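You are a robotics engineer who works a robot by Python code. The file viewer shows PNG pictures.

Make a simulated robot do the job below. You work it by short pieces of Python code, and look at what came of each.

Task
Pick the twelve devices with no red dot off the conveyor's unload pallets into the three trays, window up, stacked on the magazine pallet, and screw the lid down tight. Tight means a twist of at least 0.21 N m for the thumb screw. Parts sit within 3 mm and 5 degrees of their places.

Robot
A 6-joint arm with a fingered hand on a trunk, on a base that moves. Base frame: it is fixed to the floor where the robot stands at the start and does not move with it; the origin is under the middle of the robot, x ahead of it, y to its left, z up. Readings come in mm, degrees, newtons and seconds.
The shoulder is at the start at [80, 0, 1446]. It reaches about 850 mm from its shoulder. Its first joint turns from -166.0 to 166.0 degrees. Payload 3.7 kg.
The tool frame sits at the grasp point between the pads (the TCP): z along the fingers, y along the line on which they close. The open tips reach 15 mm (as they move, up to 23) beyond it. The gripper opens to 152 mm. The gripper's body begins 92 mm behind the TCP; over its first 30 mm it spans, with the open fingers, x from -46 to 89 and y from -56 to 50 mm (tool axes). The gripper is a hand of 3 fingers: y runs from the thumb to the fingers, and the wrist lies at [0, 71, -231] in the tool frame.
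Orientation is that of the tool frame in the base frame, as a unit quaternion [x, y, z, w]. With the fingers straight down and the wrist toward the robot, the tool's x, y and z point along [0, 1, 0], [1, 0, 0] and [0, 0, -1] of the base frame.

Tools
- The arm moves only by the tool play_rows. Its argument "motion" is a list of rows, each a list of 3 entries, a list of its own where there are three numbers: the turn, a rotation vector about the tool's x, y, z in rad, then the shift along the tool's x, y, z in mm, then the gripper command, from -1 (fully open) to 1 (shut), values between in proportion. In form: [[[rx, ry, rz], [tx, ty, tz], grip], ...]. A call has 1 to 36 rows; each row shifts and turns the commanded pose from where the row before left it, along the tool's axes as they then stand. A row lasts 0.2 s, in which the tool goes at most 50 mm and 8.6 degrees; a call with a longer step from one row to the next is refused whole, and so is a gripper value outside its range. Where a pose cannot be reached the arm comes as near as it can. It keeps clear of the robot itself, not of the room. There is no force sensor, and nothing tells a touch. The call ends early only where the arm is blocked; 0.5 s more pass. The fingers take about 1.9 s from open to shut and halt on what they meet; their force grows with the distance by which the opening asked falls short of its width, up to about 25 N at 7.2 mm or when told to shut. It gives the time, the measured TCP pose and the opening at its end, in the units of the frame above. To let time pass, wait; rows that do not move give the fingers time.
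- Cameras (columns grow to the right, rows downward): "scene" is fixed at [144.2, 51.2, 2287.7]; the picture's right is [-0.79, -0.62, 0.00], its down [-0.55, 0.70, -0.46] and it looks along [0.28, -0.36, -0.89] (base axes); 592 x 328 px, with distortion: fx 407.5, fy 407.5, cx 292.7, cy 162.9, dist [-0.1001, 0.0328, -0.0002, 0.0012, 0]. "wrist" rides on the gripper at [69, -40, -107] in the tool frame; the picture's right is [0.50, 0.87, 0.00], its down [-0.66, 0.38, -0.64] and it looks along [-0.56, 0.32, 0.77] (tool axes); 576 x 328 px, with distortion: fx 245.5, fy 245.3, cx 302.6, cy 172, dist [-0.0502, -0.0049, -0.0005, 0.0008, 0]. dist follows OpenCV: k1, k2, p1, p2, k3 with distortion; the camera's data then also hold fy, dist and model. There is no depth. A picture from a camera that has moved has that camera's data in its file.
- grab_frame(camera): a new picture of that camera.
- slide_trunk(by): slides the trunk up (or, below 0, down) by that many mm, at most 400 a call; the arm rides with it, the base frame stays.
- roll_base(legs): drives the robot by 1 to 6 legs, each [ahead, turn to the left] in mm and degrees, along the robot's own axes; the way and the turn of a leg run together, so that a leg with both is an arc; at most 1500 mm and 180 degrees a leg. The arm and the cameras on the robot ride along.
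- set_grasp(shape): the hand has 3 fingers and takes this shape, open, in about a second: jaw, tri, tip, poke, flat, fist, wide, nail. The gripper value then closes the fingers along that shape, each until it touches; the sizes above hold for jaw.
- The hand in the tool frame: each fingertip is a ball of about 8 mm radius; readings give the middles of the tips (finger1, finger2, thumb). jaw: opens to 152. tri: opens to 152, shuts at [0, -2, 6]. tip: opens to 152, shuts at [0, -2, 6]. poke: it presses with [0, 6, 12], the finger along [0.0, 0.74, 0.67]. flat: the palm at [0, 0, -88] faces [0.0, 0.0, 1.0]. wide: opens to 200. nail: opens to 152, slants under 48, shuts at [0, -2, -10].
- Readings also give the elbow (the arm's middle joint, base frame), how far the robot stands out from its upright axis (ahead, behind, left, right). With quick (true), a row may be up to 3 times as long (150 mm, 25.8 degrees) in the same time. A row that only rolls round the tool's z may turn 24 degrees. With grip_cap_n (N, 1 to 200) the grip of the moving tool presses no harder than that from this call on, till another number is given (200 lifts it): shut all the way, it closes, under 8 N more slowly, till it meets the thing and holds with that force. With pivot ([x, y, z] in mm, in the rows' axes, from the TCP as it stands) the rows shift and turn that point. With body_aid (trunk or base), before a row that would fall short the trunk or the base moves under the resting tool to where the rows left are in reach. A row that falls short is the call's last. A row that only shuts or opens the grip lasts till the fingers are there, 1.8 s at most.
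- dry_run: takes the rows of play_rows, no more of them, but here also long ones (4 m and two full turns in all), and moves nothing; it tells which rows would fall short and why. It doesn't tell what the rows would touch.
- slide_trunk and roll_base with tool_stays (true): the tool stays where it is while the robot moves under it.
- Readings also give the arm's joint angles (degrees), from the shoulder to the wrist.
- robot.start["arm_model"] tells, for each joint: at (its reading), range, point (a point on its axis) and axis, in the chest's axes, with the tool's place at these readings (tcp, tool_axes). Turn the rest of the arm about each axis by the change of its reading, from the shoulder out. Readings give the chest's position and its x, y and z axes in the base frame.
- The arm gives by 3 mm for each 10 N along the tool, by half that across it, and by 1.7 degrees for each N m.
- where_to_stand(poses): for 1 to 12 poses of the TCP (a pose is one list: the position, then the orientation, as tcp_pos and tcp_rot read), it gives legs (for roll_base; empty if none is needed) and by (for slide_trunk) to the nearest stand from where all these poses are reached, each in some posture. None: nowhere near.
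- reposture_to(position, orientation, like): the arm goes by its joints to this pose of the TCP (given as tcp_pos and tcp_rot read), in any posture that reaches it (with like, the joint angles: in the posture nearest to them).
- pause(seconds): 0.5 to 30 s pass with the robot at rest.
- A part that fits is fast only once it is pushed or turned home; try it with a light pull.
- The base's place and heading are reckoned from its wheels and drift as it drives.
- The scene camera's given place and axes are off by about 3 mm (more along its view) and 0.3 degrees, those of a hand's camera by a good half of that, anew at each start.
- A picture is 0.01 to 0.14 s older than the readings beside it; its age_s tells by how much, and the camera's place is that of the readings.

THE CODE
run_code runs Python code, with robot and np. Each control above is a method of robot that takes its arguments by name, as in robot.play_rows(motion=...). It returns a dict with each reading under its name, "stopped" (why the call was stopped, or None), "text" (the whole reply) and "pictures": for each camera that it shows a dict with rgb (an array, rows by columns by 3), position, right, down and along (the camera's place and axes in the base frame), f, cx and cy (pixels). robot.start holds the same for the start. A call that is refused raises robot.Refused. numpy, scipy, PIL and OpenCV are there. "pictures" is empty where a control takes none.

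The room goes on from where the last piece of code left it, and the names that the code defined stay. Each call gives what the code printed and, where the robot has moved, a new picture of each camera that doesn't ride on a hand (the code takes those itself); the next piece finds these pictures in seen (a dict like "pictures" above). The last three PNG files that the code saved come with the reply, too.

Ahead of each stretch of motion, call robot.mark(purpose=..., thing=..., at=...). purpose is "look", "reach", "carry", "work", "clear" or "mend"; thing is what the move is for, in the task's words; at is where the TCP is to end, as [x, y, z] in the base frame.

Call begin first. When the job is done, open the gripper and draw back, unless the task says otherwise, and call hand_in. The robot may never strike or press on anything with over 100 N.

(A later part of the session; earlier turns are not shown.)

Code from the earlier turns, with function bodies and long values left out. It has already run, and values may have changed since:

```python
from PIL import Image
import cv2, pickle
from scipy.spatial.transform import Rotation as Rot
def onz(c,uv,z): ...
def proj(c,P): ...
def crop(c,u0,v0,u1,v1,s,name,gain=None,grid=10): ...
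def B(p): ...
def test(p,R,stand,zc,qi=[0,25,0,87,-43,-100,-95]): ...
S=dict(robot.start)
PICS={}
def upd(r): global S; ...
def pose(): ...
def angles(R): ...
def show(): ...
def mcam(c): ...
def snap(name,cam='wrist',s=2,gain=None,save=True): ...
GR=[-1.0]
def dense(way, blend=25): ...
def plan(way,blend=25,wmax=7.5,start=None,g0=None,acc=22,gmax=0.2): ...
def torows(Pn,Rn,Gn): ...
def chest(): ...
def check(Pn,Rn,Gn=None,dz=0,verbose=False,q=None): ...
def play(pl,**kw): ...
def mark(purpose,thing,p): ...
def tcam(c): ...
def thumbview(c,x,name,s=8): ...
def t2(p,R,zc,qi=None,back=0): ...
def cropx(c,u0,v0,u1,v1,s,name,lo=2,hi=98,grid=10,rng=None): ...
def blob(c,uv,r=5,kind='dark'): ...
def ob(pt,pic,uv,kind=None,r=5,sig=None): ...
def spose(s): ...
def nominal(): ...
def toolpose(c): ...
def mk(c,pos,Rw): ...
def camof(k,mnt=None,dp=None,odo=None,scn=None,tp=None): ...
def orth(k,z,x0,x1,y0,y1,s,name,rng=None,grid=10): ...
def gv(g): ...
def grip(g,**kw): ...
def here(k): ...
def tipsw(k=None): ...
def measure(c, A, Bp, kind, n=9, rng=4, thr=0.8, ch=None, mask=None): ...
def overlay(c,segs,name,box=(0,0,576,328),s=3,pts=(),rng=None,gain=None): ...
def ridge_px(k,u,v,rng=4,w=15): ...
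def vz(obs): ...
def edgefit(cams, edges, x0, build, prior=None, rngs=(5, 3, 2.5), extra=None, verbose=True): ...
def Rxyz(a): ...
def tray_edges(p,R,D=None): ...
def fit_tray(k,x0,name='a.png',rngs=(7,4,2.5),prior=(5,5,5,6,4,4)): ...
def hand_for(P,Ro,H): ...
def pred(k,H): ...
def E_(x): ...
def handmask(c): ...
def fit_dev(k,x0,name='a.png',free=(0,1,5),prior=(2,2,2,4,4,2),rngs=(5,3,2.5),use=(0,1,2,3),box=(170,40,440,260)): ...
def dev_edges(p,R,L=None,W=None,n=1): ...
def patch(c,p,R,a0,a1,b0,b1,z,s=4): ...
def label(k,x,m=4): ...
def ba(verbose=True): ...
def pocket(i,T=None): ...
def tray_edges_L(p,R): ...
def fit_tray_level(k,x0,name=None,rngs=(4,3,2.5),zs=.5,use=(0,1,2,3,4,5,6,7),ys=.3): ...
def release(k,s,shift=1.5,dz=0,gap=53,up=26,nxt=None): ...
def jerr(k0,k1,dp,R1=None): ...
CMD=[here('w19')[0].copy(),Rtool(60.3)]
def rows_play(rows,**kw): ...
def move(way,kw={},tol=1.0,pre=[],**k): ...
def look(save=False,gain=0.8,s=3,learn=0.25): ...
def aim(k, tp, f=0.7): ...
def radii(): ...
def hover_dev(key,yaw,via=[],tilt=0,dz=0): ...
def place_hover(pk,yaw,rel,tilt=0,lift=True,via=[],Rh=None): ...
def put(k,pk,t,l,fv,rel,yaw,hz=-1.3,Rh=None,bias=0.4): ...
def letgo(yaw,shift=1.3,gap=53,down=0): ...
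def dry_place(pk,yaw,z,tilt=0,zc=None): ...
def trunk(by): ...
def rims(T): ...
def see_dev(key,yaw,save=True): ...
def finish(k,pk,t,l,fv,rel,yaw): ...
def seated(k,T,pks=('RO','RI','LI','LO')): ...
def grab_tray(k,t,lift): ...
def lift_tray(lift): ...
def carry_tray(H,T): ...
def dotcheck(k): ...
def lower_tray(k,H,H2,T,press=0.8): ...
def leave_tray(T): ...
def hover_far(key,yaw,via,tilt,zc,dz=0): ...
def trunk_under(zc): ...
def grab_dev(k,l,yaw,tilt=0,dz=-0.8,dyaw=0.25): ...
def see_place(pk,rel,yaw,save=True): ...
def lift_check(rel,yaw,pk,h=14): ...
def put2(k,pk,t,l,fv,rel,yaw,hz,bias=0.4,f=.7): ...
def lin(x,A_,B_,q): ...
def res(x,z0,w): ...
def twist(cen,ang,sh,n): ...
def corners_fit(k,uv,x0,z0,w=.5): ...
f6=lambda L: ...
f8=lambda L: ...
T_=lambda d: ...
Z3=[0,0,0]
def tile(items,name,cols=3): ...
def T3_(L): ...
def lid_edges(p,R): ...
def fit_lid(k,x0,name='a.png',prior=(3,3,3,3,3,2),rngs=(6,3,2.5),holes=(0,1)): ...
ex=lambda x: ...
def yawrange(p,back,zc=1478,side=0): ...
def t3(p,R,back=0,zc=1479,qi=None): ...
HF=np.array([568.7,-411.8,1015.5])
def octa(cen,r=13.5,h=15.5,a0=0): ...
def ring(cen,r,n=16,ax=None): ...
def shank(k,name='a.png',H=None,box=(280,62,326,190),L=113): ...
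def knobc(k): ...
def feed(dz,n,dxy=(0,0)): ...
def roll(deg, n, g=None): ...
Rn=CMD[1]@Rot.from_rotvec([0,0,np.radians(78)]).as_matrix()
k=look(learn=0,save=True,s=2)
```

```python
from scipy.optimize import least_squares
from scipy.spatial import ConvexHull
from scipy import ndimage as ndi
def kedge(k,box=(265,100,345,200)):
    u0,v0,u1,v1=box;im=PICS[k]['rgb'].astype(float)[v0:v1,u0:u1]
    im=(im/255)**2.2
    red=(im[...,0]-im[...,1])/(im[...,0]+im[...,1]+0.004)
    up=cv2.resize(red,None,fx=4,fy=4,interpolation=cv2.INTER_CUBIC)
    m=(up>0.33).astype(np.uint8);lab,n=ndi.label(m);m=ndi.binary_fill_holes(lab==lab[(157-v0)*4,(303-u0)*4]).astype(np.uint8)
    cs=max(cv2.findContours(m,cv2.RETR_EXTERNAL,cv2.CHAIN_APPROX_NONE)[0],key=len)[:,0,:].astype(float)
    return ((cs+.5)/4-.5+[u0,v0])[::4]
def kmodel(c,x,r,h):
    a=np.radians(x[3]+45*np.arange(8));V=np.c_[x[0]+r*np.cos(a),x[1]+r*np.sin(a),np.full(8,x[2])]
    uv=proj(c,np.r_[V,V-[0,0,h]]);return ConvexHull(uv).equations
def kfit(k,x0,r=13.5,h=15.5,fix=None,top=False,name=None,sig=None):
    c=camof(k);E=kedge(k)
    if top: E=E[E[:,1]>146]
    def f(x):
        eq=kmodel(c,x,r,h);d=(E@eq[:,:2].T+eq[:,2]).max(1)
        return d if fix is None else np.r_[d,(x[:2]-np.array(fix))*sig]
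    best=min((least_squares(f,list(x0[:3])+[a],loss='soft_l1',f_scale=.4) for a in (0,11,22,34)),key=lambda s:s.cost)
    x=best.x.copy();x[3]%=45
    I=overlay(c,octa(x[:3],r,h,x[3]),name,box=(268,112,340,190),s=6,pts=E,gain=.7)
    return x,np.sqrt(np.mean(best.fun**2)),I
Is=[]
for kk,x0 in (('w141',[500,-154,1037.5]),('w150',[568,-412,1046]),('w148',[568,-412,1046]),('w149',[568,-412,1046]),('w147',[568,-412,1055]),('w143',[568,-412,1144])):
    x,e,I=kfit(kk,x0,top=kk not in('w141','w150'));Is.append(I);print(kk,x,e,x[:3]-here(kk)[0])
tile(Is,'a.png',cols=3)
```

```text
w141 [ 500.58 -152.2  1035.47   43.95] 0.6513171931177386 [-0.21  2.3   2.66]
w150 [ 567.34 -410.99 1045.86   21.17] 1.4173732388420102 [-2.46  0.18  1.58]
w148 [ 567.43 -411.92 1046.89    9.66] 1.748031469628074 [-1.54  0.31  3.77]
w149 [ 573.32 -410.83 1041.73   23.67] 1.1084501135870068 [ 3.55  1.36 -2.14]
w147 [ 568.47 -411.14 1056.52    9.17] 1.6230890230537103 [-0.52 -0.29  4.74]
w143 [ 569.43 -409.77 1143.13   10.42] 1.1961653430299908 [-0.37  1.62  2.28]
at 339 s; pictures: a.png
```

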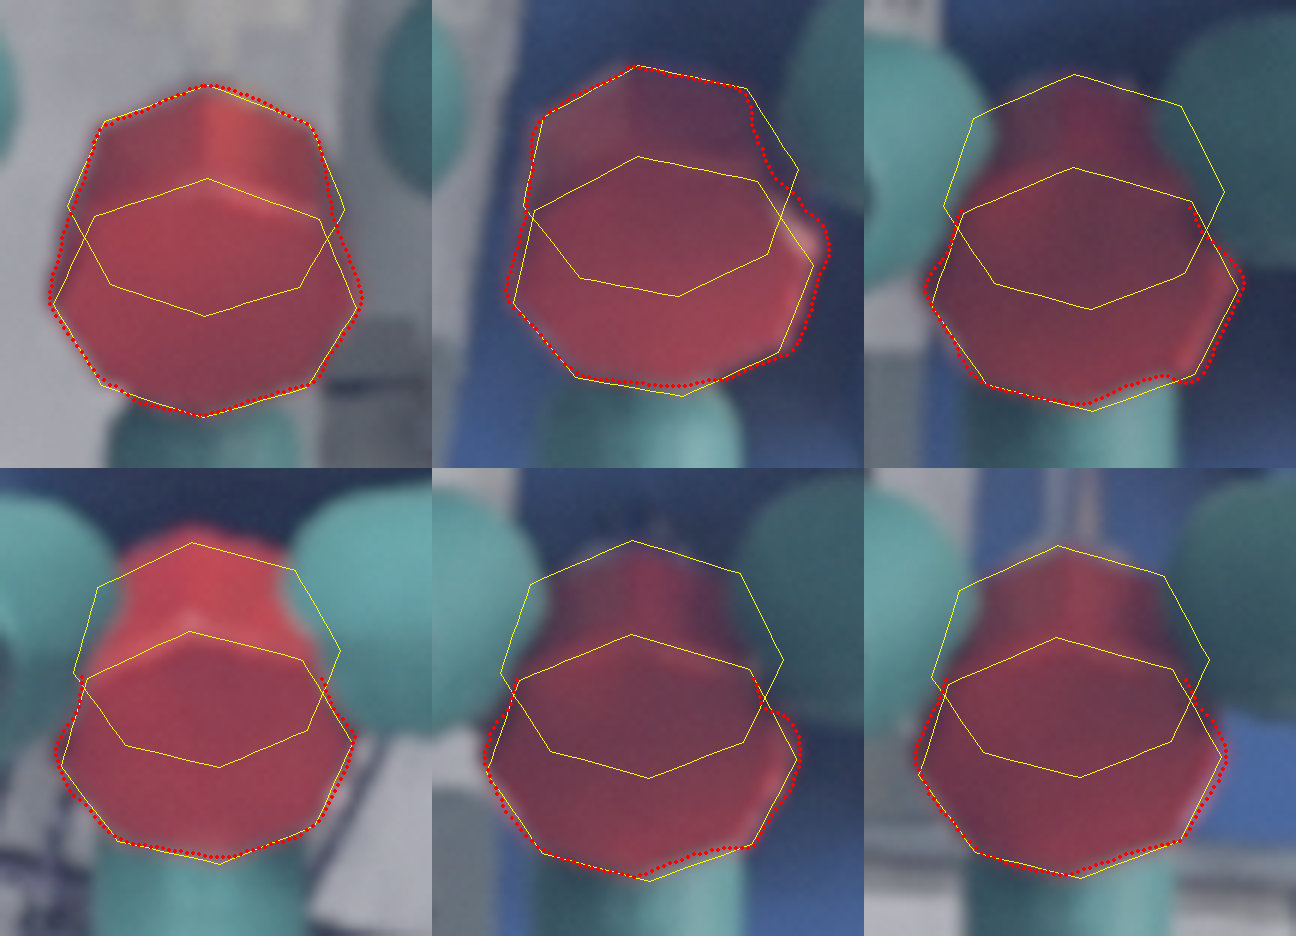

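```python
def stroke(deg=84,sh=(0,0,0),push=1.0,cap=None,n=7,chk=True):
    kw={} if cap is None else dict(grip_cap_n=cap)
    rows=[[Z3,T_(sh),gv(29)],[Z3,Z3,1.0]]
    rr=roll(deg,n,1.0)
    if push: rows.append([Z3,[0,0,float(push)],1.0])
    rows_play(rows+rr,**kw)
    if chk:
        k=look(learn=0);print('   end of stroke',radii(),S['fingertips']);return k
def back(deg=84,up=1.0,n=6,gap=35):
    rr=roll(-deg,n,gv(gap))
    rows_play([[Z3,[0,0,-float(up)],gv(gap+.001)]]+[[Z3,Z3,gv(gap)]]*0+rr) if False else rows_play([[Z3,Z3,gv(gap)]]+[[r[0],[0,0,-up/n],r[2]] for r in rr]) if False else rows_play([[Z3,Z3,gv(gap)]]+rr)
    k=look(learn=0);return k
def back(deg=84,n=6,gap=35):
    rows_play([[Z3,Z3,gv(gap)]]+roll(-deg,n,gv(gap)))
    return look(learn=0)
ke=stroke(84,sh=(-1.2,0,0),push=1.0)
k=back(84)
x,e,I=kfit(k,[568,-412,1046]);print(x,e)
x2,e,I2=kfit(ke,[568,-412,1046],top=True);print(x2,e)
tile([I2,I],'a.png',cols=2)
```

```text
w151 t 342.3 p [ 569.4  -414.26 1043.17] [-12.22   0.2   -0.4 ] lag [ 1.92 -3.04  0.39] [-0.35 -0.18 -0.25] gap 23.3 q [-1.8, 48.0, 0.0, 49.9, -40.3, -106.8, -82.0]
   end of stroke [20.1 17.3 16.5] [[17.6, 9.8, 5.5], [-14.9, 8.8, 5.1], [0.3, -16.5, 5.6]]
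w152 t 344.9 p [ 567.83 -412.21 1042.76] [72.43 -0.16 -0.2 ] lag [ 0.35 -0.98 -0.01] [-0.15  0.18  0.4 ] gap 33.9 q [3.2, 30.8, 0.0, 83.3, -11.5, -75.9, -163.9]
[ 566.99 -411.54 1045.2    21.99] 1.786678801185031
[ 565.84 -413.34 1048.62   33.27] 0.5293394533362653
at 345 s; pictures: scene, a.png
```

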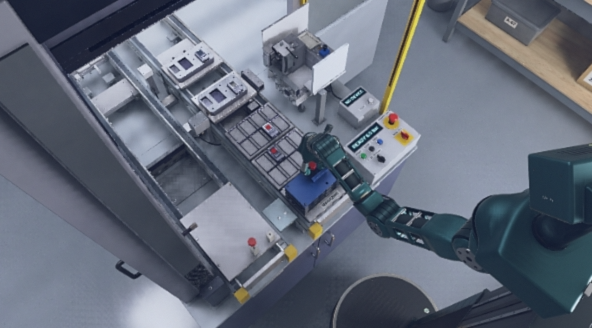

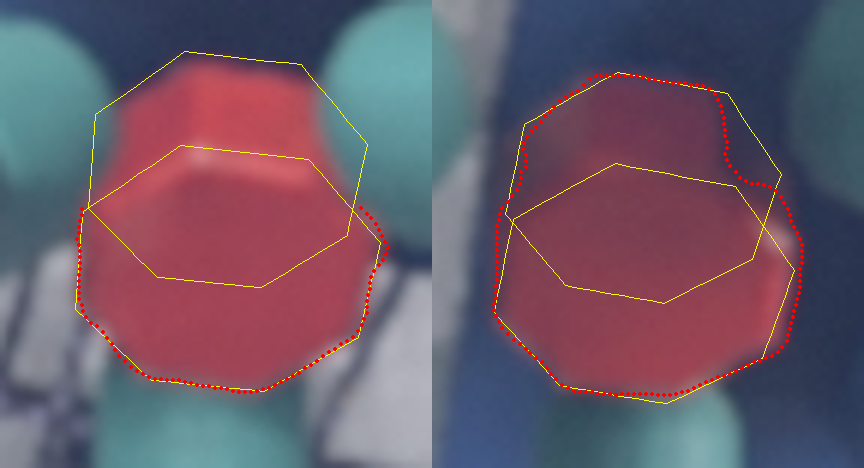

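```python
def kedge(k,box=(265,100,345,200),th=0.05):
    u0,v0,u1,v1=box;im=PICS[k]['rgb'].astype(float)[v0:v1,u0:u1]
    red=(im[...,0]-im[...,1])/(im[...,0]+im[...,1]+4)
    up=cv2.resize(red,None,fx=4,fy=4,interpolation=cv2.INTER_CUBIC)
    m=(up>th).astype(np.uint8);m=cv2.morphologyEx(m,cv2.MORPH_OPEN,np.ones((13,13),np.uint8));lab,n=ndi.label(m);m=ndi.binary_fill_holes(lab==lab[(157-v0)*4,(303-u0)*4]).astype(np.uint8)
    cs=max(cv2.findContours(m,cv2.RETR_EXTERNAL,cv2.CHAIN_APPROX_NONE)[0],key=len)[:,0,:].astype(float)
    return ((cs+.5)/4-.5+[u0,v0])[::4]
for kk,uvs in (('w143',[(361,172)]),('w148',[(379,238),(283,233)]),('w150',[(364,241),(273,231)]),('w152',[(364,241),(273,231)]),('w149',[(122,91),(537,56)]),('w151',[(122,91),(537,56)])):
    c=camof(kk);print(kk,[np.round(onz(c,blob(PICS[kk],uv,7),1015.5)[:2],1) for uv in uvs])
Is=[]
for kk,x0 in (('w141',[500,-154,1037.5]),('w150',[568,-412,1046]),('w152',[568,-412,1046])):
    x,e,I=kfit(kk,x0,h=14.5);Is.append(I);print(kk,x,e,x[:3]-here(kk)[0])
tile(Is,'a.png',cols=3)
Image.fromarray(PICS['w151']['rgb']).resize((1152,656),Image.BICUBIC).save('b.png')
```

```text
w143 [array([ 487.2, -304.5])]
w148 [array([ 488.1, -306. ]), array([ 572.2, -304.3])]
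w150 [array([ 487.6, -304.1]), array([ 573.3, -302.9])]
w152 [array([ 485.4, -306. ]), array([ 572.5, -304.1])]
w149 [array([ 577.8, -517.6]), array([ 488.8, -305.3])]
w151 [array([ 577.5, -517.8]), array([ 488.3, -304.4])]
w141 [ 500.55 -156.47 1040.8    44.75] 0.608744609225214 [-0.24 -1.97  7.99]
w150 [ 568.33 -414.82 1050.8    20.99] 1.1331535395623962 [-1.47 -3.65  6.52]
w152 [ 567.97 -415.46 1050.36   28.81] 1.1436517492565674 [ 0.14 -3.26  7.6 ]
at 345 s; pictures: a.png, b.png
```

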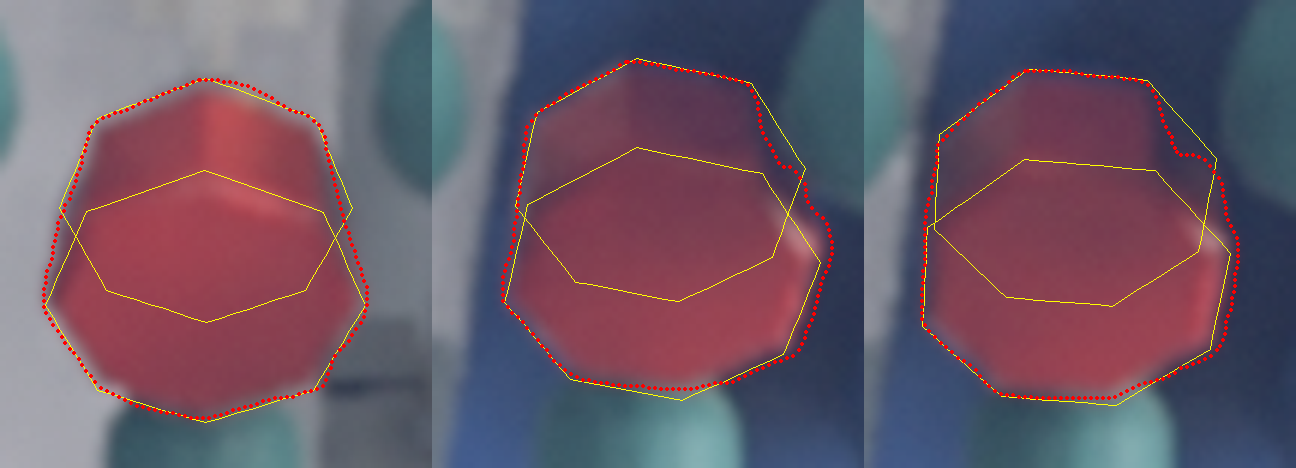

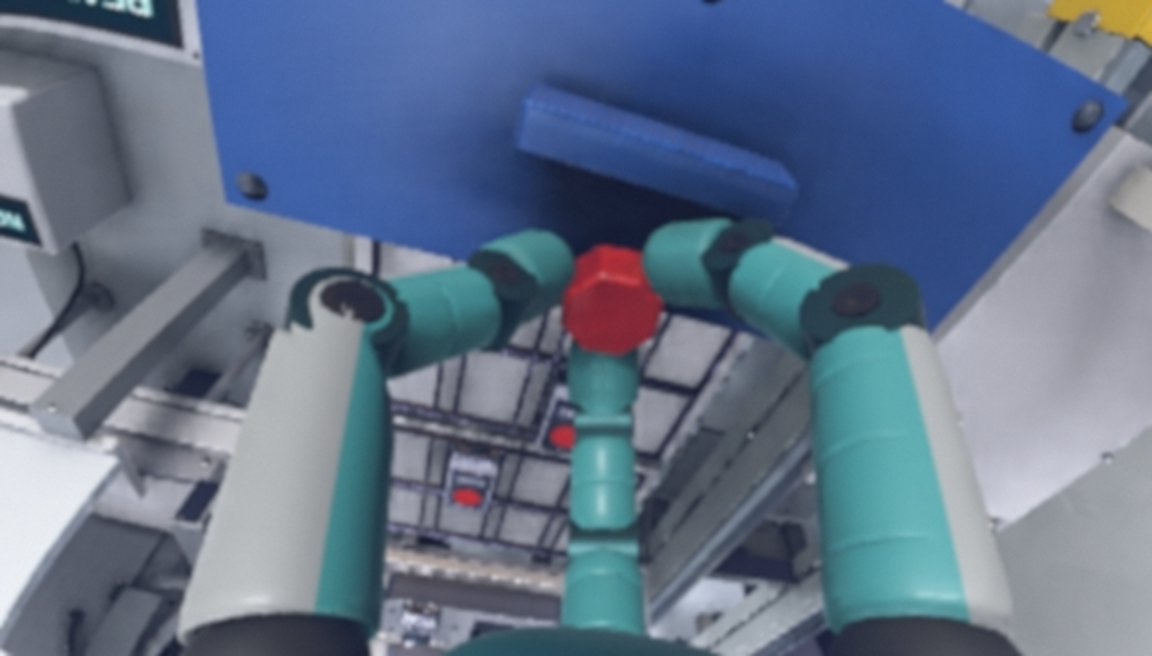

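```python
def kread(k,H,top=False):
    x,e,I=kfit(k,[H[0],H[1],1046],h=14.5,top=top)
    c=camof(k);o=np.array(c['position']);d=x[:3]-o;dh=d[:2]/np.linalg.norm(d[:2])
    s_=((np.array(H[:2])-o[:2])@dh)/(d[:2]@dh);P=o+s_*d
    print('   knob',k,'at',np.round(P,1),'angle',round(x[3],1),'rel hand',round((x[3]-angles(here(k)[1])[0])%45,1),'rms',round(e,2));return P,x[3],I
KF=np.array([567.5,-411.8,1045])
for kk in ('w150','w152'): kread(kk,KF)
ke=stroke(78,sh=(-0.9,1.1,0),push=0,cap=200)
k=back(78)
a=kread(ke,KF,True);b=kread(k,KF)
tile([a[2],b[2]],'a.png',cols=2)
```

```text
knob w150 at [ 567.6 -411.8 1046.7] angle 21.0 rel hand 38.6 rms 1.13
   knob w152 at [ 567.2 -411.9 1045.5] angle 28.8 rel hand 1.4 rms 1.14
w153 t 347.3 p [ 570.11 -410.1  1041.35] [-6.16  0.05 -0.23] lag [ 3.53  0.02 -1.43] [-0.17 -0.03 -0.2 ] gap 27.6 q [-2.3, 46.2, 0.0, 53.5, -40.9, -104.7, -87.7]
   end of stroke [16.8 15.3 21.4] [[14.5, 8.5, 3.4], [-13.5, 7.3, 4.3], [0.1, -21.4, 5.4]]
w154 t 349.8 p [ 566.46 -409.53 1042.86] [72.01 -0.22 -0.01] lag [-0.12  0.59  0.08] [ 0.05  0.24 -0.03] gap 31.8 q [3.0, 30.7, 0.0, 83.4, -11.8, -76.0, -163.3]
Traceback (most recent call last):
  File "code198", line 21, in kfit
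    best=min((least_squares(f,list(x0[:3])+[a],loss='soft_l1',f_scale=.4) for a in (0,11,22,34)),key=lambda s:s.cost)
  File "code198", line 21, in <genexpr>
    best=min((least_squares(f,list(x0[:3])+[a],loss='soft_l1',f_scale=.4) for a in (0,11,22,34)),key=lambda s:s.cost)
              ~~~~~~~~~~~~~^^^^^^^^^^^^^^^^^^^^^^^^^^^^^^^^^^^^^^^^^^^^^^
  File "code198", line 19, in f
    eq=kmodel(c,x,r,h);d=(E@eq[:,:2].T+eq[:,2]).max(1)
  File "code198", line 14, in kmodel
    uv=proj(c,np.r_[V,V-[0,0,h]]);return ConvexHull(uv).equations
                                         ~~~~~~~~~~^^^^
scipy.spatial._qhull.QhullError: QH6421 qhull internal error (qh_maxsimplex): qh.MAXwidth required for qh_maxsimplex.  Used to estimate determinate

While executing:  | qhull i Qt
Options selected for Qhull 2020.2.r 2020/08/31:
  run-id 1059376122  incidence  Qtriangulate  _pre-merge  _zero-centrum
  _max-width  0  Error-roundoff 8.6e-12  _one-merge 4.3e-11
  _near-inside 2.1e-10  Visible-distance 1.7e-11  U-max-coplanar 1.7e-11
  Width-outside 3.4e-11  _wide-facet 1e-10  _maxoutside 5.1e-11

A Qhull internal error has occurred.  Please send the input and output to
qhull_bug@qhull.org. If you can duplicate the error with logging ('T4z'), please
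include the log file.
at 350 s; pictures: scene
```

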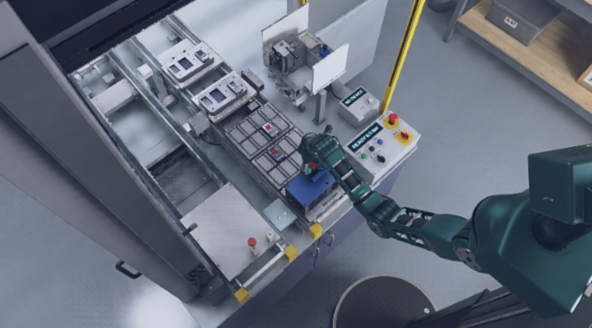

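```python
tile([crop(PICS[x],240,95,370,205,5,None,gain=.7) for x in ('w152','w153','w154')],'a.png',cols=3)
Image.fromarray(PICS['w153']['rgb']).resize((1152,656),Image.BICUBIC).save('b.png')
print(S['fingertips'],radii())
try: kread(k,KF)
except Exception as e: print('fail')
```

```text
[[19.2, 11.6, 4.4], [-16.0, 8.8, 5.5], [0.1, -23.3, 5.1]] [22.4 18.3 23.3]
   knob w154 at [ 566.8 -411.9 1046.1] angle 15.6 rel hand 33.6 rms 1.33
at 350 s; pictures: a.png, b.png
```

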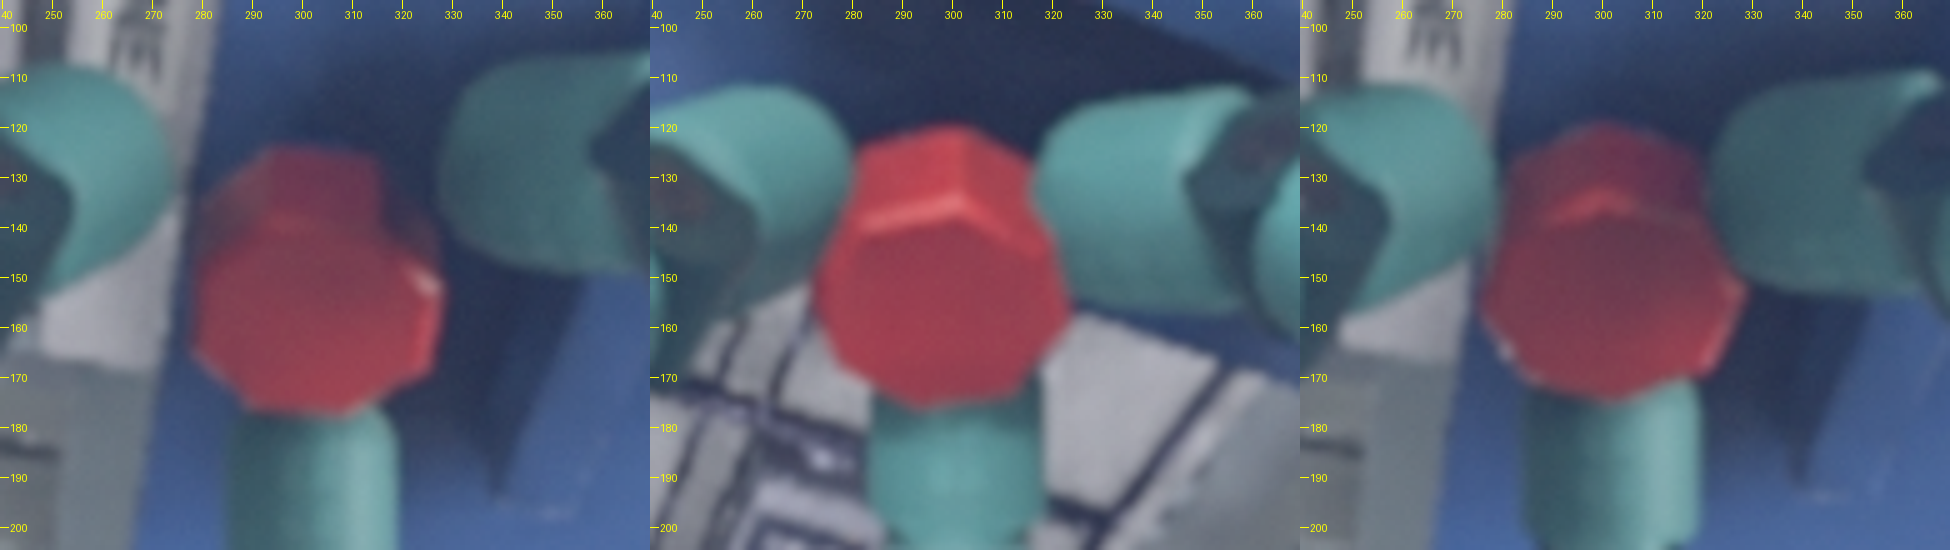

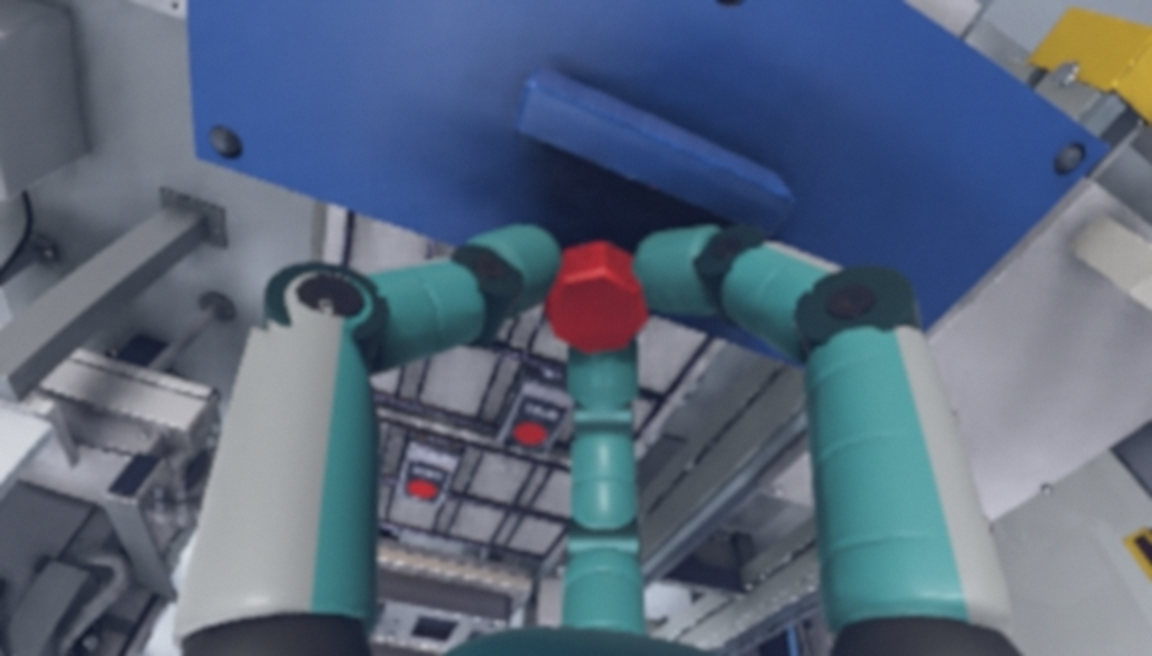

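```python
def kfit(k,x0,r=13.5,h=15.5,top=False,name=None):
    c=camof(k);E=kedge(k)
    if top: E=E[E[:,1]>np.percentile(E[:,1],100)-26]
    x0=np.array(x0[:3],float)
    def f(x):
        eq=kmodel(c,x,r,h);d=(E@eq[:,:2].T+eq[:,2]).max(1)
        return np.r_[d,(x[:3]-x0)*0.05]
    best=min((least_squares(f,list(x0)+[a],loss='soft_l1',f_scale=.4,bounds=(list(x0-12)+[-90],list(x0+12)+[135])) for a in (0,11,22,34)),key=lambda s:s.cost)
    x=best.x.copy();x[3]%=45
    I=overlay(c,octa(x[:3],r,h,x[3]),name,box=(268,112,340,190),s=6,pts=E,gain=.7)
    return x,np.sqrt(np.mean(best.fun**2)),I
Is=[kread(kk,KF,True)[2] for kk in ('w148','w149','w150','w151','w152','w153','w154')]
rows_play([[Z3,T_([0.5,-1.0,1.0]),gv(29)],[Z3,Z3,1.0]])
k1=look(learn=0);print(radii());Is2=[kread(k1,KF,True)[2]]
rows_play(roll(26,3))
k2=look(learn=0);print(radii());Is2.append(kread(k2,KF,True)[2])
tile(Is[-2:]+Is2,'a.png',cols=4)
```

```text
knob w148 at [ 567.5 -411.8 1046.1] angle 9.9 rel hand 33.8 rms 0.94
   knob w149 at [ 567.7 -412.6 1048.3] angle 29.9 rel hand 41.9 rms 1.01
   knob w150 at [ 567.1 -411.9 1045.3] angle 23.9 rel hand 41.5 rms 0.48
   knob w151 at [ 567.8 -412.6 1045.8] angle 31.4 rel hand 43.6 rms 0.28
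   knob w152 at [ 566.8 -412.  1044.4] angle 29.5 rel hand 2.1 rms 0.46
   knob w153 at [ 568.  -413.1 1045.7] angle 12.1 rel hand 18.3 rms 0.36
   knob w154 at [ 566.5 -412.  1045.1] angle 17.6 rel hand 35.6 rms 0.76
w155 t 350.9 p [ 566.64 -409.57 1042.59] [72.02 -0.35  0.01] lag [-0.44  1.55 -1.19] [ 0.06  0.37 -0.01] gap 29.4 q [3.1, 30.7, 0.0, 83.4, -11.7, -76.1, -163.4]
[20.  16.  18.7]
   knob w155 at [ 566.5 -412.  1045.6] angle 17.6 rel hand 35.5 rms 0.98
w156 t 351.9 p [ 569.17 -410.3  1042.12] [46.63  0.1   0.25] lag [ 2.09  0.82 -1.66] [ 0.31 -0.08  0.6 ] gap 29.4 q [0.1, 33.5, 0.0, 78.4, -27.6, -82.7, -137.4]
[20.  16.  18.7]
   knob w156 at [ 568.3 -412.  1045. ] angle 41.9 rel hand 40.3 rms 0.91
at 352 s; pictures: scene, a.png
```

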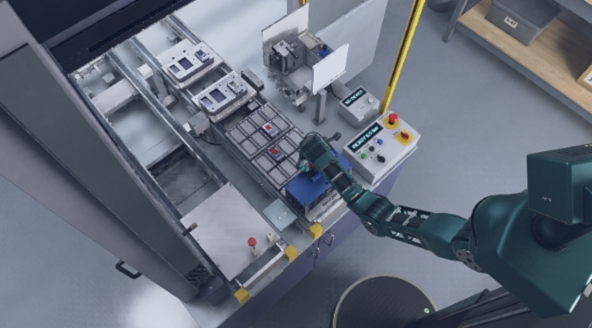

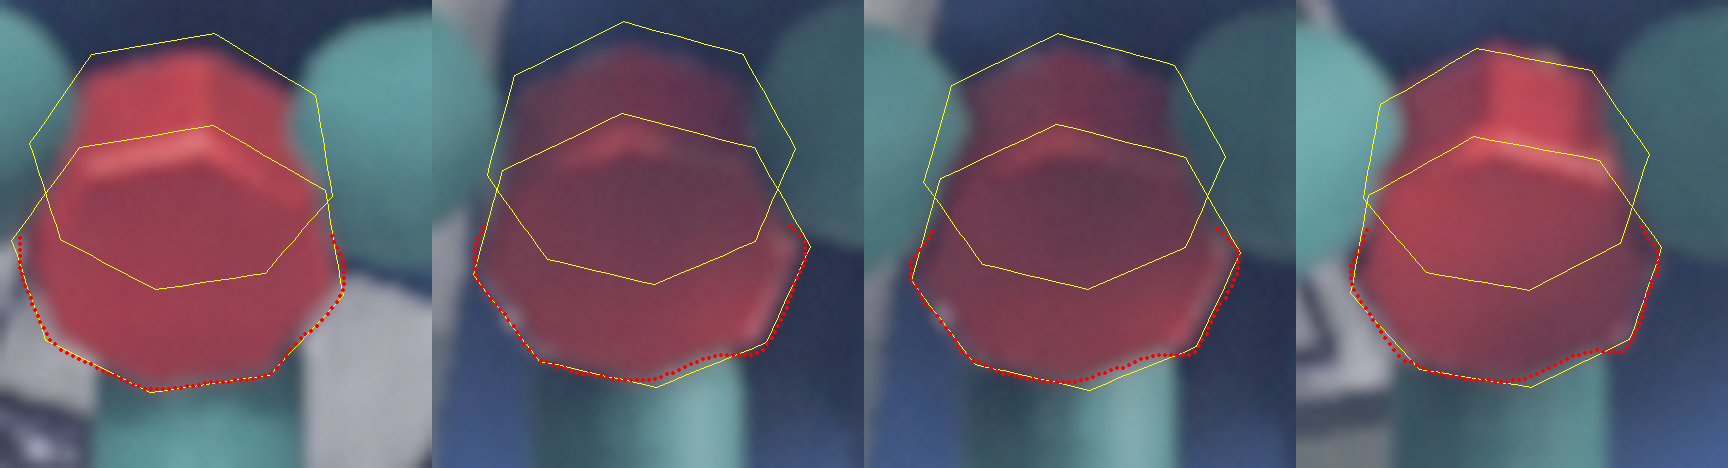

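```python
rows_play(roll(26,3))
k2=look(learn=0);print(radii());Is2=[kread(k2,KF,True)[2]]
rows_play(roll(28,3))
k2=look(learn=0);print(radii(),S['fingertips']);Is2.append(kread(k2,KF,True)[2])
tile(Is2,'a.png',cols=2)
```

```text
w157 t 353.0 p [ 569.5  -410.51 1042.53] [20.45  0.15 -0.12] lag [ 2.42  0.62 -1.25] [-0.06 -0.13  0.41] gap 29.4 q [-2.0, 38.8, 0.0, 68.3, -38.5, -93.4, -112.6]
[20.  16.  18.7]
   knob w157 at [ 567.7 -412.  1045.8] angle 11.3 rel hand 35.8 rms 0.57
w158 t 354.2 p [ 570.73 -411.54 1043.03] [-7.74  0.09 -0.02] lag [ 3.65 -0.42 -0.75] [ 0.04 -0.07  0.23] gap 29.3 q [-2.0, 46.8, 0.0, 52.6, -40.6, -105.2, -86.4]
[20.  16.  18.7] [[17.3, 10.0, 4.1], [-13.5, 8.5, 4.7], [0.3, -18.7, 4.1]]
   knob w158 at [ 567.7 -412.4 1047.1] angle 26.6 rel hand 34.4 rms 0.42
at 354 s; pictures: scene, a.png
```

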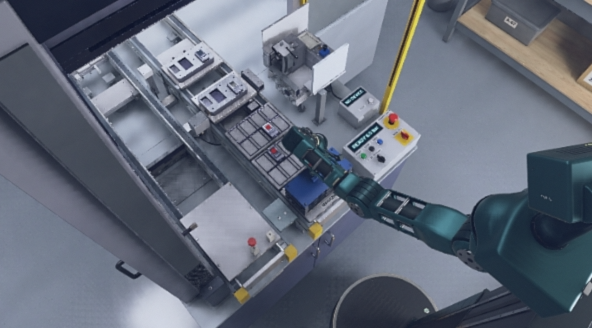

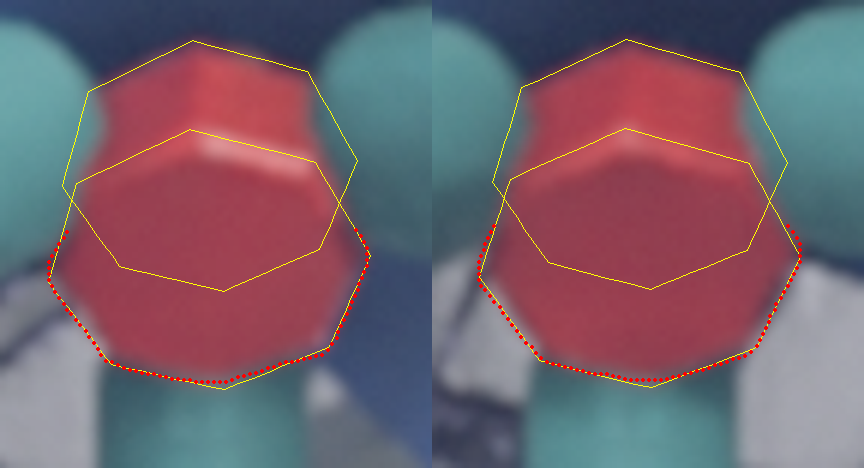

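```python
def back(deg=80,n=6,gap=39,up=2.5,sh=(0,0,0)):
    rr=roll(-deg,n,gv(gap));sh_=np.array(sh,float)
    p0=CMD[0].copy();R0=CMD[1].copy();w=np.ones(n);w[0]=.65;w[-1]=.65;f=np.r_[0,np.cumsum(w)/w.sum()]
    hz=np.interp(f,[0,.15,.8,1],[0,up,up,0])
    Pn=p0+f[:,None]*sh_+hz[:,None]*[0,0,1.];Rn=np.array([R0@Rot.from_rotvec([0,0,-np.radians(deg*x)]).as_matrix() for x in f])
    rows_play([[Z3,Z3,gv(gap)]]+torows(Pn,Rn,np.full(n+1,gv(gap))))
    k=look(learn=0);print('   ',radii());return k
k=back(80,n=11,sh=(0.3,-1.2,0))
Is=[kread(k,KF,True)[2]]
rows_play([[Z3,Z3,1.0]]+roll(39,4))
k2=look(learn=0);print(radii());Is.append(kread(k2,KF,True)[2])
rows_play(roll(41,4))
k2=look(learn=0);print(radii());Is.append(kread(k2,KF,True)[2])
tile(Is,'a.png',cols=3)
```

```text
w159 t 357.9 p [ 566.53 -413.64 1044.55] [72.22 -0.02 -0.19] lag [-0.85 -1.31  0.77] [-0.14  0.04  0.19] gap 38.9 q [3.4, 30.6, 0.0, 83.9, -11.6, -76.1, -163.9]
    [27.  28.1 27.2]
   knob w159 at [ 566.4 -412.  1044.7] angle 26.9 rel hand 44.6 rms 0.51
w160 t 360.1 p [ 567.93 -412.66 1044.42] [32.96 -0.19 -0.16] lag [ 0.55 -0.34  0.64] [-0.1   0.21 -0.07] gap 39.1 q [-1.1, 36.2, 0.0, 73.7, -34.4, -88.3, -124.8]
[27.  28.1 28.4]
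   knob w160 at [ 567.8 -412.  1045.3] angle 17.5 rel hand 29.5 rms 0.27
w161 t 361.4 p [ 567.4  -412.87 1044.39] [-8.12  0.18 -0.02] lag [ 0.02 -0.54  0.61] [ 0.03 -0.16 -0.15] gap 38.9 q [-1.9, 46.4, 0.0, 53.4, -40.6, -105.6, -86.5]
[28.5 28.1 28.4]
   knob w161 at [ 567.8 -412.5 1046.2] angle 20.3 rel hand 28.4 rms 0.35
at 361 s; pictures: scene, a.png
```

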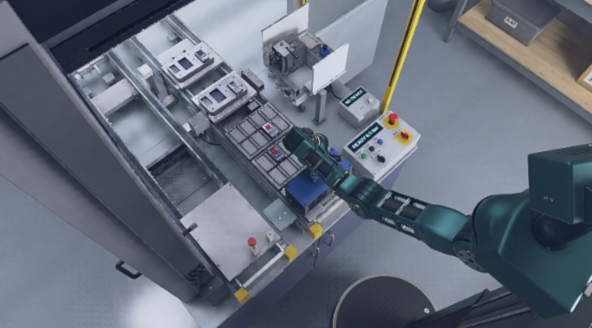

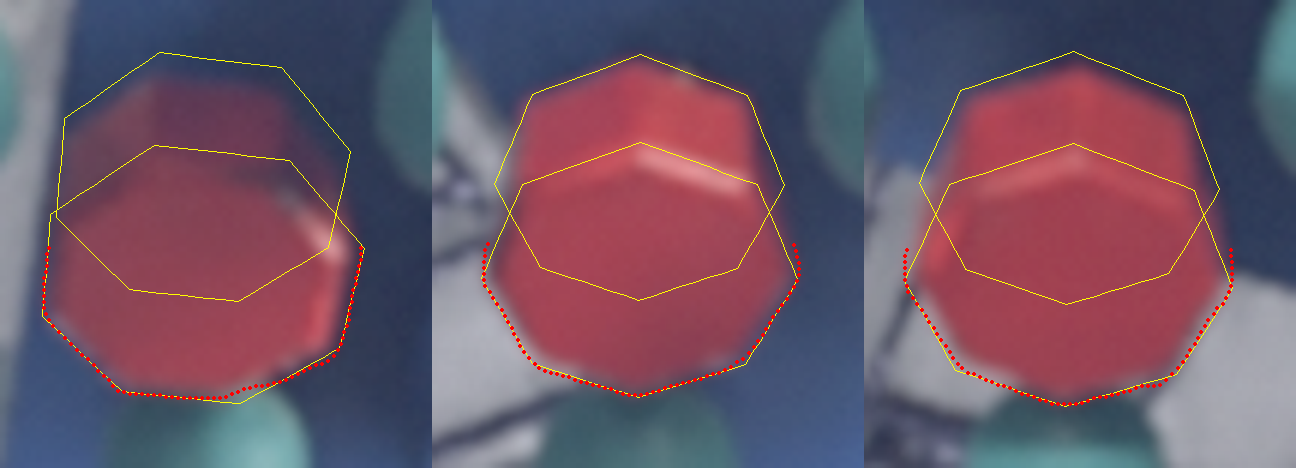

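```python
mark('mend','thumb screw',[KF[0],KF[1],1044])
rows_play(roll(-80,6,gv(39)))
mark('work','thumb screw',[KF[0],KF[1],1044])
rows_play([[Z3,Z3,1.0]])
k1=look(learn=0);print(radii());Is=[kread(k1,KF,True)[2]]
rows_play(roll(80,7,1.0))
k2=look(learn=0);print(radii());Is.append(kread(k2,KF,True)[2])
tile(Is,'a.png',cols=3)
```

```text
w162 t 364.9 p [ 569.31 -412.79 1043.7 ] [72.03 -0.15 -0.08] lag [ 1.93 -0.47 -0.08] [-0.02  0.17 -0.01] gap 21.4 q [3.3, 30.8, 0.0, 83.6, -11.6, -76.2, -163.6]
[18.5 19.7 17.7]
   knob w162 at [ 567.7 -411.8 1044.5] angle 20.4 rel hand 38.3 rms 0.9
w163 t 366.7 p [ 567.16 -414.19 1043.57] [-7.88  0.14 -0.16] lag [-0.22 -1.86 -0.21] [-0.11 -0.12  0.08] gap 21.7 q [-1.9, 46.3, 0.0, 53.6, -40.8, -105.6, -86.7]
[18.5 17.9 16.7]
   knob w163 at [ 567.9 -412.8 1045.2] angle 27.0 rel hand 34.8 rms 0.35
at 367 s; pictures: scene, a.png
```

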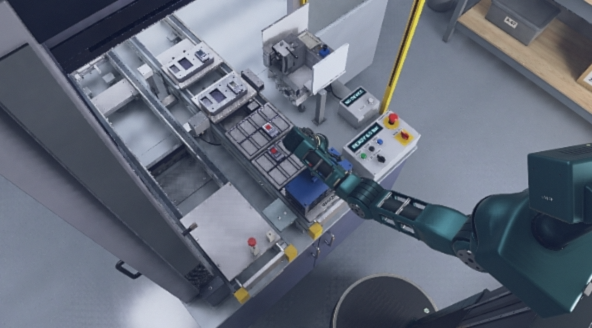

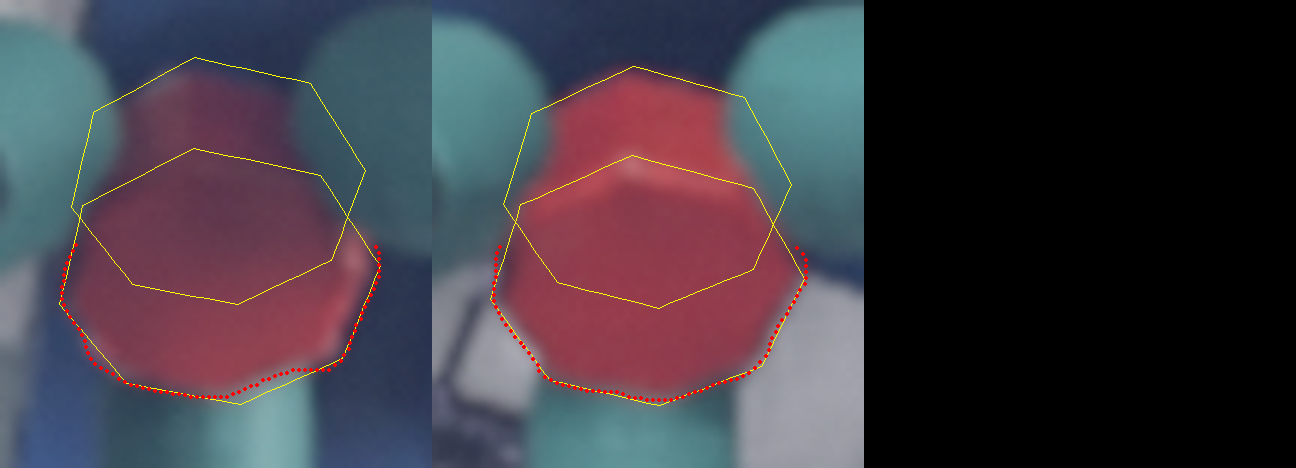

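```python
rows_play([[Z3,T_([0,0,2.5]),1.0],[Z3,T_([0,0,2.5]),1.0]])
k3=look(learn=0);print(radii(),S['fingertips']);Is=[kread(k2,KF,True)[2],kread(k3,KF,True)[2]]
print(knobc(k2),knobc(k3))
tile(Is,'a.png',cols=2)
```

```text
w164 t 367.3 p [ 567.07 -414.43 1043.93] [-7.85 -0.11 -0.09] lag [-0.31 -2.11 -4.85] [-0.04  0.13  0.11] gap 21.7 q [-1.8, 46.1, 0.0, 54.3, -40.8, -106.1, -87.2]
[18.5 17.9 16.7] [[16.0, 9.3, 5.9], [-15.9, 8.2, 4.7], [0.2, -16.7, 5.8]]
   knob w163 at [ 567.9 -412.8 1045.2] angle 27.0 rel hand 34.8 rms 0.35
   knob w164 at [ 568.  -413.  1044.8] angle 26.4 rel hand 34.3 rms 0.34
[ 302.5  153.2 1954.1] [ 302.5  152.9 1955.4]
at 367 s; pictures: scene, a.png
```

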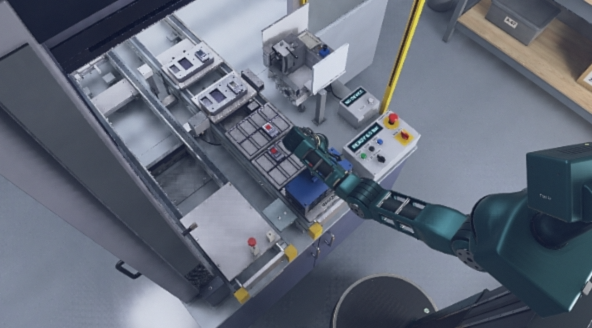

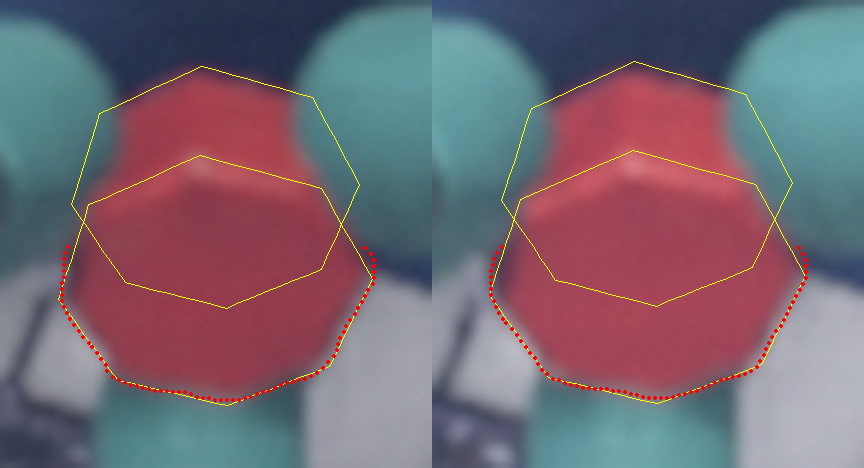

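```python
def backswing(deg,gap=39,n=6,sh=(0,0,0)):
    g=gv(gap)
    if np.linalg.norm(sh)>0:
        p0=CMD[0].copy();R0=CMD[1].copy();n=int(np.ceil(deg/8.3));f=np.linspace(0,1,n+1)
        Pn=p0+np.interp(f,[0,.6,1],[0,0,1])[:,None]*np.array(sh,float);Rn=np.array([R0@Rot.from_rotvec([0,0,-np.radians(deg*x)]).as_matrix() for x in f])
        rr=torows(Pn,Rn,np.full(n+1,g))
    else: rr=roll(-deg,n,g)
    rows_play([[Z3,Z3,g]]+rr)
    return look(learn=0)
def dang(a,b): return (b-a+22.5)%45-22.5
k=backswing(80,sh=(0,0,-4.5));P,a_prev,I=kread(k,KF,True);Is=[I];print(radii())
for i in range(4):
    rows_play([[Z3,Z3,1.0]]+roll(72,6,1.0));ke=look(learn=0);print('   ',radii())
    k=backswing(72);P,a,I=kread(k,KF,True);Is.append(I);d=dang(a_prev,a);print('stroke',i,'change',round(d,1),'(free: +18)',radii());a_prev=a
    if abs(dang(18,d))>10: break
tile(Is,'a.png',cols=3)
```

```text
w165 t 371.3 p [ 567.06 -413.51 1044.29] [72.09  0.12 -0.03] lag [-0.32 -1.19  0.01] [ 0.03 -0.1   0.05] gap 38.3 q [3.3, 30.7, 0.0, 83.8, -11.6, -76.0, -163.7]
   knob w165 at [ 566.4 -412.  1043.6] angle 29.5 rel hand 2.4 rms 0.42
[27.2 27.8 28.1]
w166 t 374.0 p [ 566.8  -412.14 1043.37] [ 0.2   0.16 -0.02] lag [-0.58  0.19 -0.91] [ 0.03 -0.14  0.17] gap 22.7 q [-2.0, 43.8, 0.0, 58.6, -41.0, -102.4, -94.4]
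    [17.4 18.2 18.4]
w167 t 376.7 p [ 567.06 -412.43 1043.9 ] [72.35 -0.18 -0.16] lag [-0.32 -0.11 -0.38] [-0.1   0.2   0.32] gap 39.3 q [3.2, 30.8, 0.0, 83.6, -11.6, -76.2, -163.9]
   knob w167 at [ 566.7 -412.  1043.4] angle 0.3 rel hand 18.0 rms 0.49
stroke 0 change 15.9 (free: +18) [27.6 28.1 28.1]
w168 t 379.4 p [ 567.16 -411.36 1043.54] [ 0.03  0.03 -0.29] lag [-0.22  0.96 -0.73] [-0.24 -0.01  0.  ] gap 24.0 q [-2.2, 44.0, 0.0, 58.3, -41.2, -102.6, -94.1]
    [17.9 18.1 18.1]
w169 t 382.1 p [ 567.68 -412.41 1044.8 ] [72.29 -0.07 -0.28] lag [ 0.3  -0.08  0.52] [-0.22  0.09  0.26] gap 39.7 q [3.1, 30.7, 0.0, 83.8, -11.8, -76.2, -163.8]
   knob w169 at [ 567.1 -411.9 1043.4] angle 22.3 rel hand 40.1 rms 0.43
stroke 1 change 22.0 (free: +18) [27.6 27.5 26.7]
w170 t 385.0 p [ 567.39 -413.79 1043.53] [ 0.28 -0.16 -0.15] lag [ 0.01 -1.46 -0.75] [-0.1   0.18  0.25] gap 23.9 q [-2.1, 44.2, 0.0, 57.9, -41.1, -102.4, -94.5]
    [18.2 18.9 18.3]
w171 t 387.7 p [ 568.35 -413.34 1046.45] [72.36 -0.1  -0.36] lag [ 0.97 -1.01  2.17] [-0.3   0.12  0.33] gap 38.2 q [3.3, 30.9, 0.0, 83.7, -11.7, -76.2, -164.0]
   knob w171 at [ 567.1 -411.9 1044. ] angle 39.0 rel hand 11.7 rms 0.4
stroke 2 change 16.7 (free: +18) [27.3 28.  28. ]
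w172 t 390.4 p [ 567.1  -413.45 1044.99] [ 0.02  0.04 -0.33] lag [-0.28 -1.12  0.71] [-0.28 -0.02 -0.01] gap 20.9 q [-2.1, 43.9, 0.0, 58.6, -41.4, -102.7, -94.5]
    [19.2 19.5 17.2]
w173 t 393.1 p [ 568.25 -413.21 1045.65] [72.16  0.14 -0.01] lag [ 0.87 -0.89  1.37] [ 0.04 -0.12  0.13] gap 37.2 q [3.3, 30.7, 0.0, 84.0, -11.3, -76.2, -163.8]
   knob w173 at [ 567.1 -411.9 1042.9] angle 13.0 rel hand 30.9 rms 0.46
stroke 3 change 19.0 (free: +18) [27.2 28.  28. ]
at 393 s; pictures: scene, a.png
```

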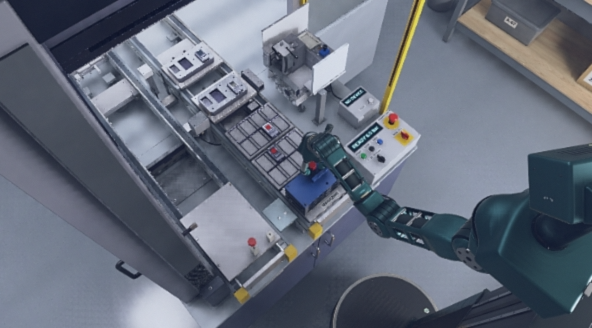

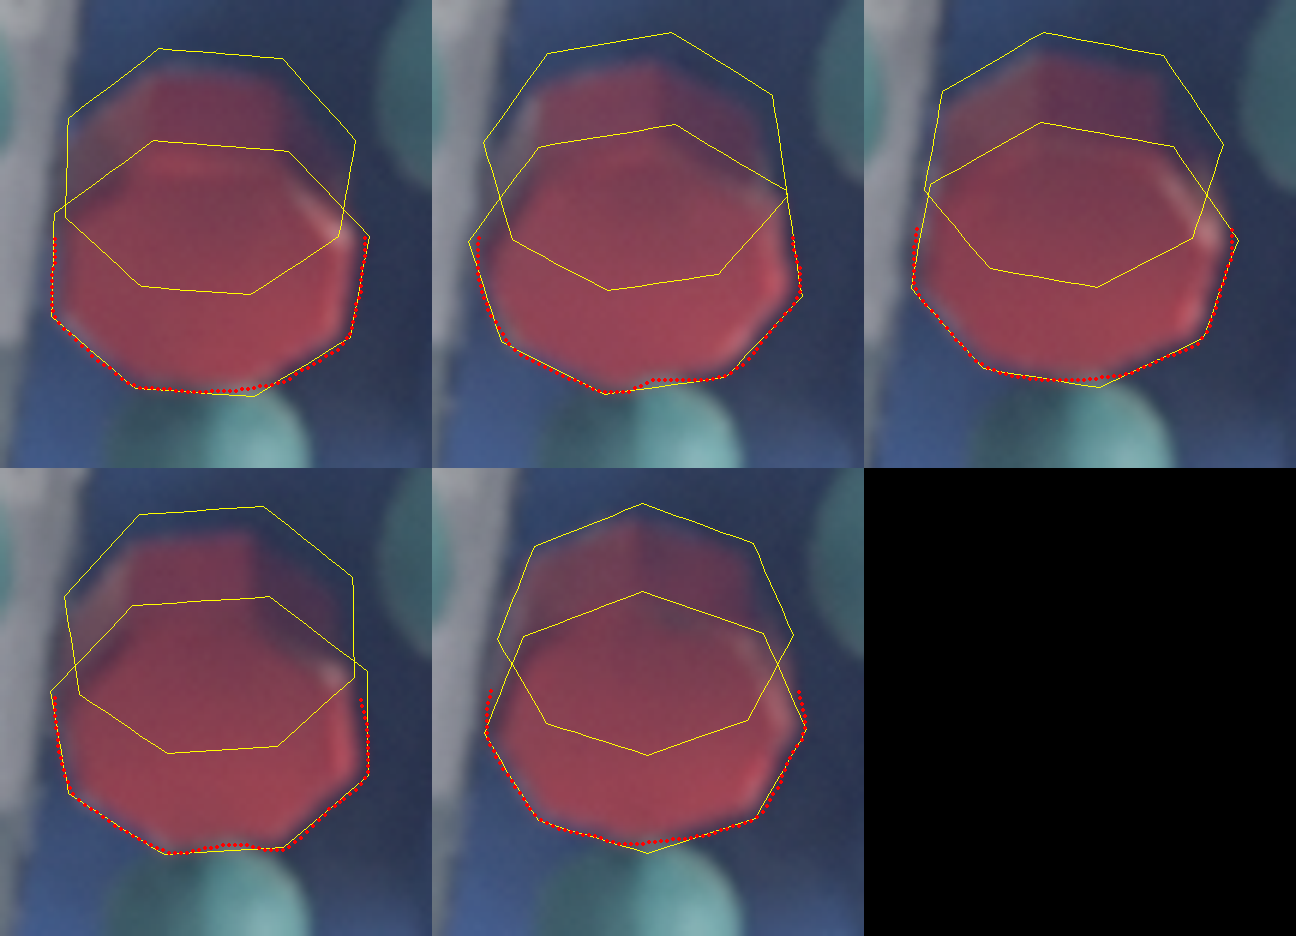

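```python
def cycle(deg,dz=4.0,sh=(0,0,0),gap=39,endlook=False):
    g=gv(gap)
    rows=[[Z3,T_(np.array(sh,float)+[0,0,-dz]),gv(31)],[Z3,Z3,1.0]]+roll(deg,6,1.0)
    ke=None
    if endlook:
        rows_play(rows);ke=look(learn=0);print('    ',radii(),S['fingertips']);rows=[]
    rows_play(rows+[[Z3,Z3,g],[Z3,[0,0,-dz],g]]+roll(-deg,5,g))
    return look(learn=0),ke
Is=[]
for i in range(5):
    k,_=cycle(76,sh=(0,0.3,1.5) if i==0 else (0,0,0))
    P,a,I=kread(k,KF,True);Is.append(I);d=dang(a_prev,a);print('stroke',i,'change',round(d,1),'(free: +14)',radii());a_prev=a
    if abs(dang(14,d))>8: break
tile(Is,'a.png',cols=3)
```

```text
w174 t 398.3 p [ 567.39 -413.04 1046.17] [72.21 -0.03  0.13] lag [ 0.01 -1.02  0.39] [0.18 0.05 0.18] gap 39.6 q [3.5, 30.7, 0.0, 84.1, -11.2, -76.4, -163.9]
   knob w174 at [ 567.  -411.9 1043.5] angle 31.1 rel hand 3.9 rms 0.31
stroke 0 change 18.0 (free: +14) [27.2 28.  27.2]
w175 t 403.2 p [ 567.54 -412.33 1046.35] [72.29  0.01 -0.26] lag [ 0.16 -0.31  0.57] [-0.21  0.01  0.26] gap 38.7 q [3.2, 30.6, 0.0, 84.2, -11.7, -76.4, -163.9]
   knob w175 at [ 567.8 -411.7 1043.5] angle 41.9 rel hand 14.6 rms 0.25
stroke 1 change 10.9 (free: +14) [27.2 28.  27.6]
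w176 t 407.9 p [ 567.75 -412.55 1045.98] [72.35  0.01 -0.21] lag [ 0.37 -0.54  0.21] [-0.16  0.01  0.32] gap 41.1 q [3.3, 30.7, 0.0, 84.0, -11.5, -76.3, -164.0]
   knob w176 at [ 567.6 -411.8 1043.6] angle 16.4 rel hand 34.0 rms 0.35
stroke 2 change 19.4 (free: +14) [27.2 28.  27.6]
w177 t 412.7 p [ 567.26 -412.64 1046.28] [72.36  0.02 -0.21] lag [-0.11 -0.63  0.5 ] [-0.16 -0.    0.33] gap 39.2 q [3.4, 30.6, 0.0, 84.3, -11.4, -76.4, -164.1]
   knob w177 at [ 567.3 -411.9 1043.1] angle 2.3 rel hand 19.9 rms 0.31
stroke 3 change -14.1 (free: +14) [27.2 28.  27.6]
at 413 s; pictures: scene, a.png
```

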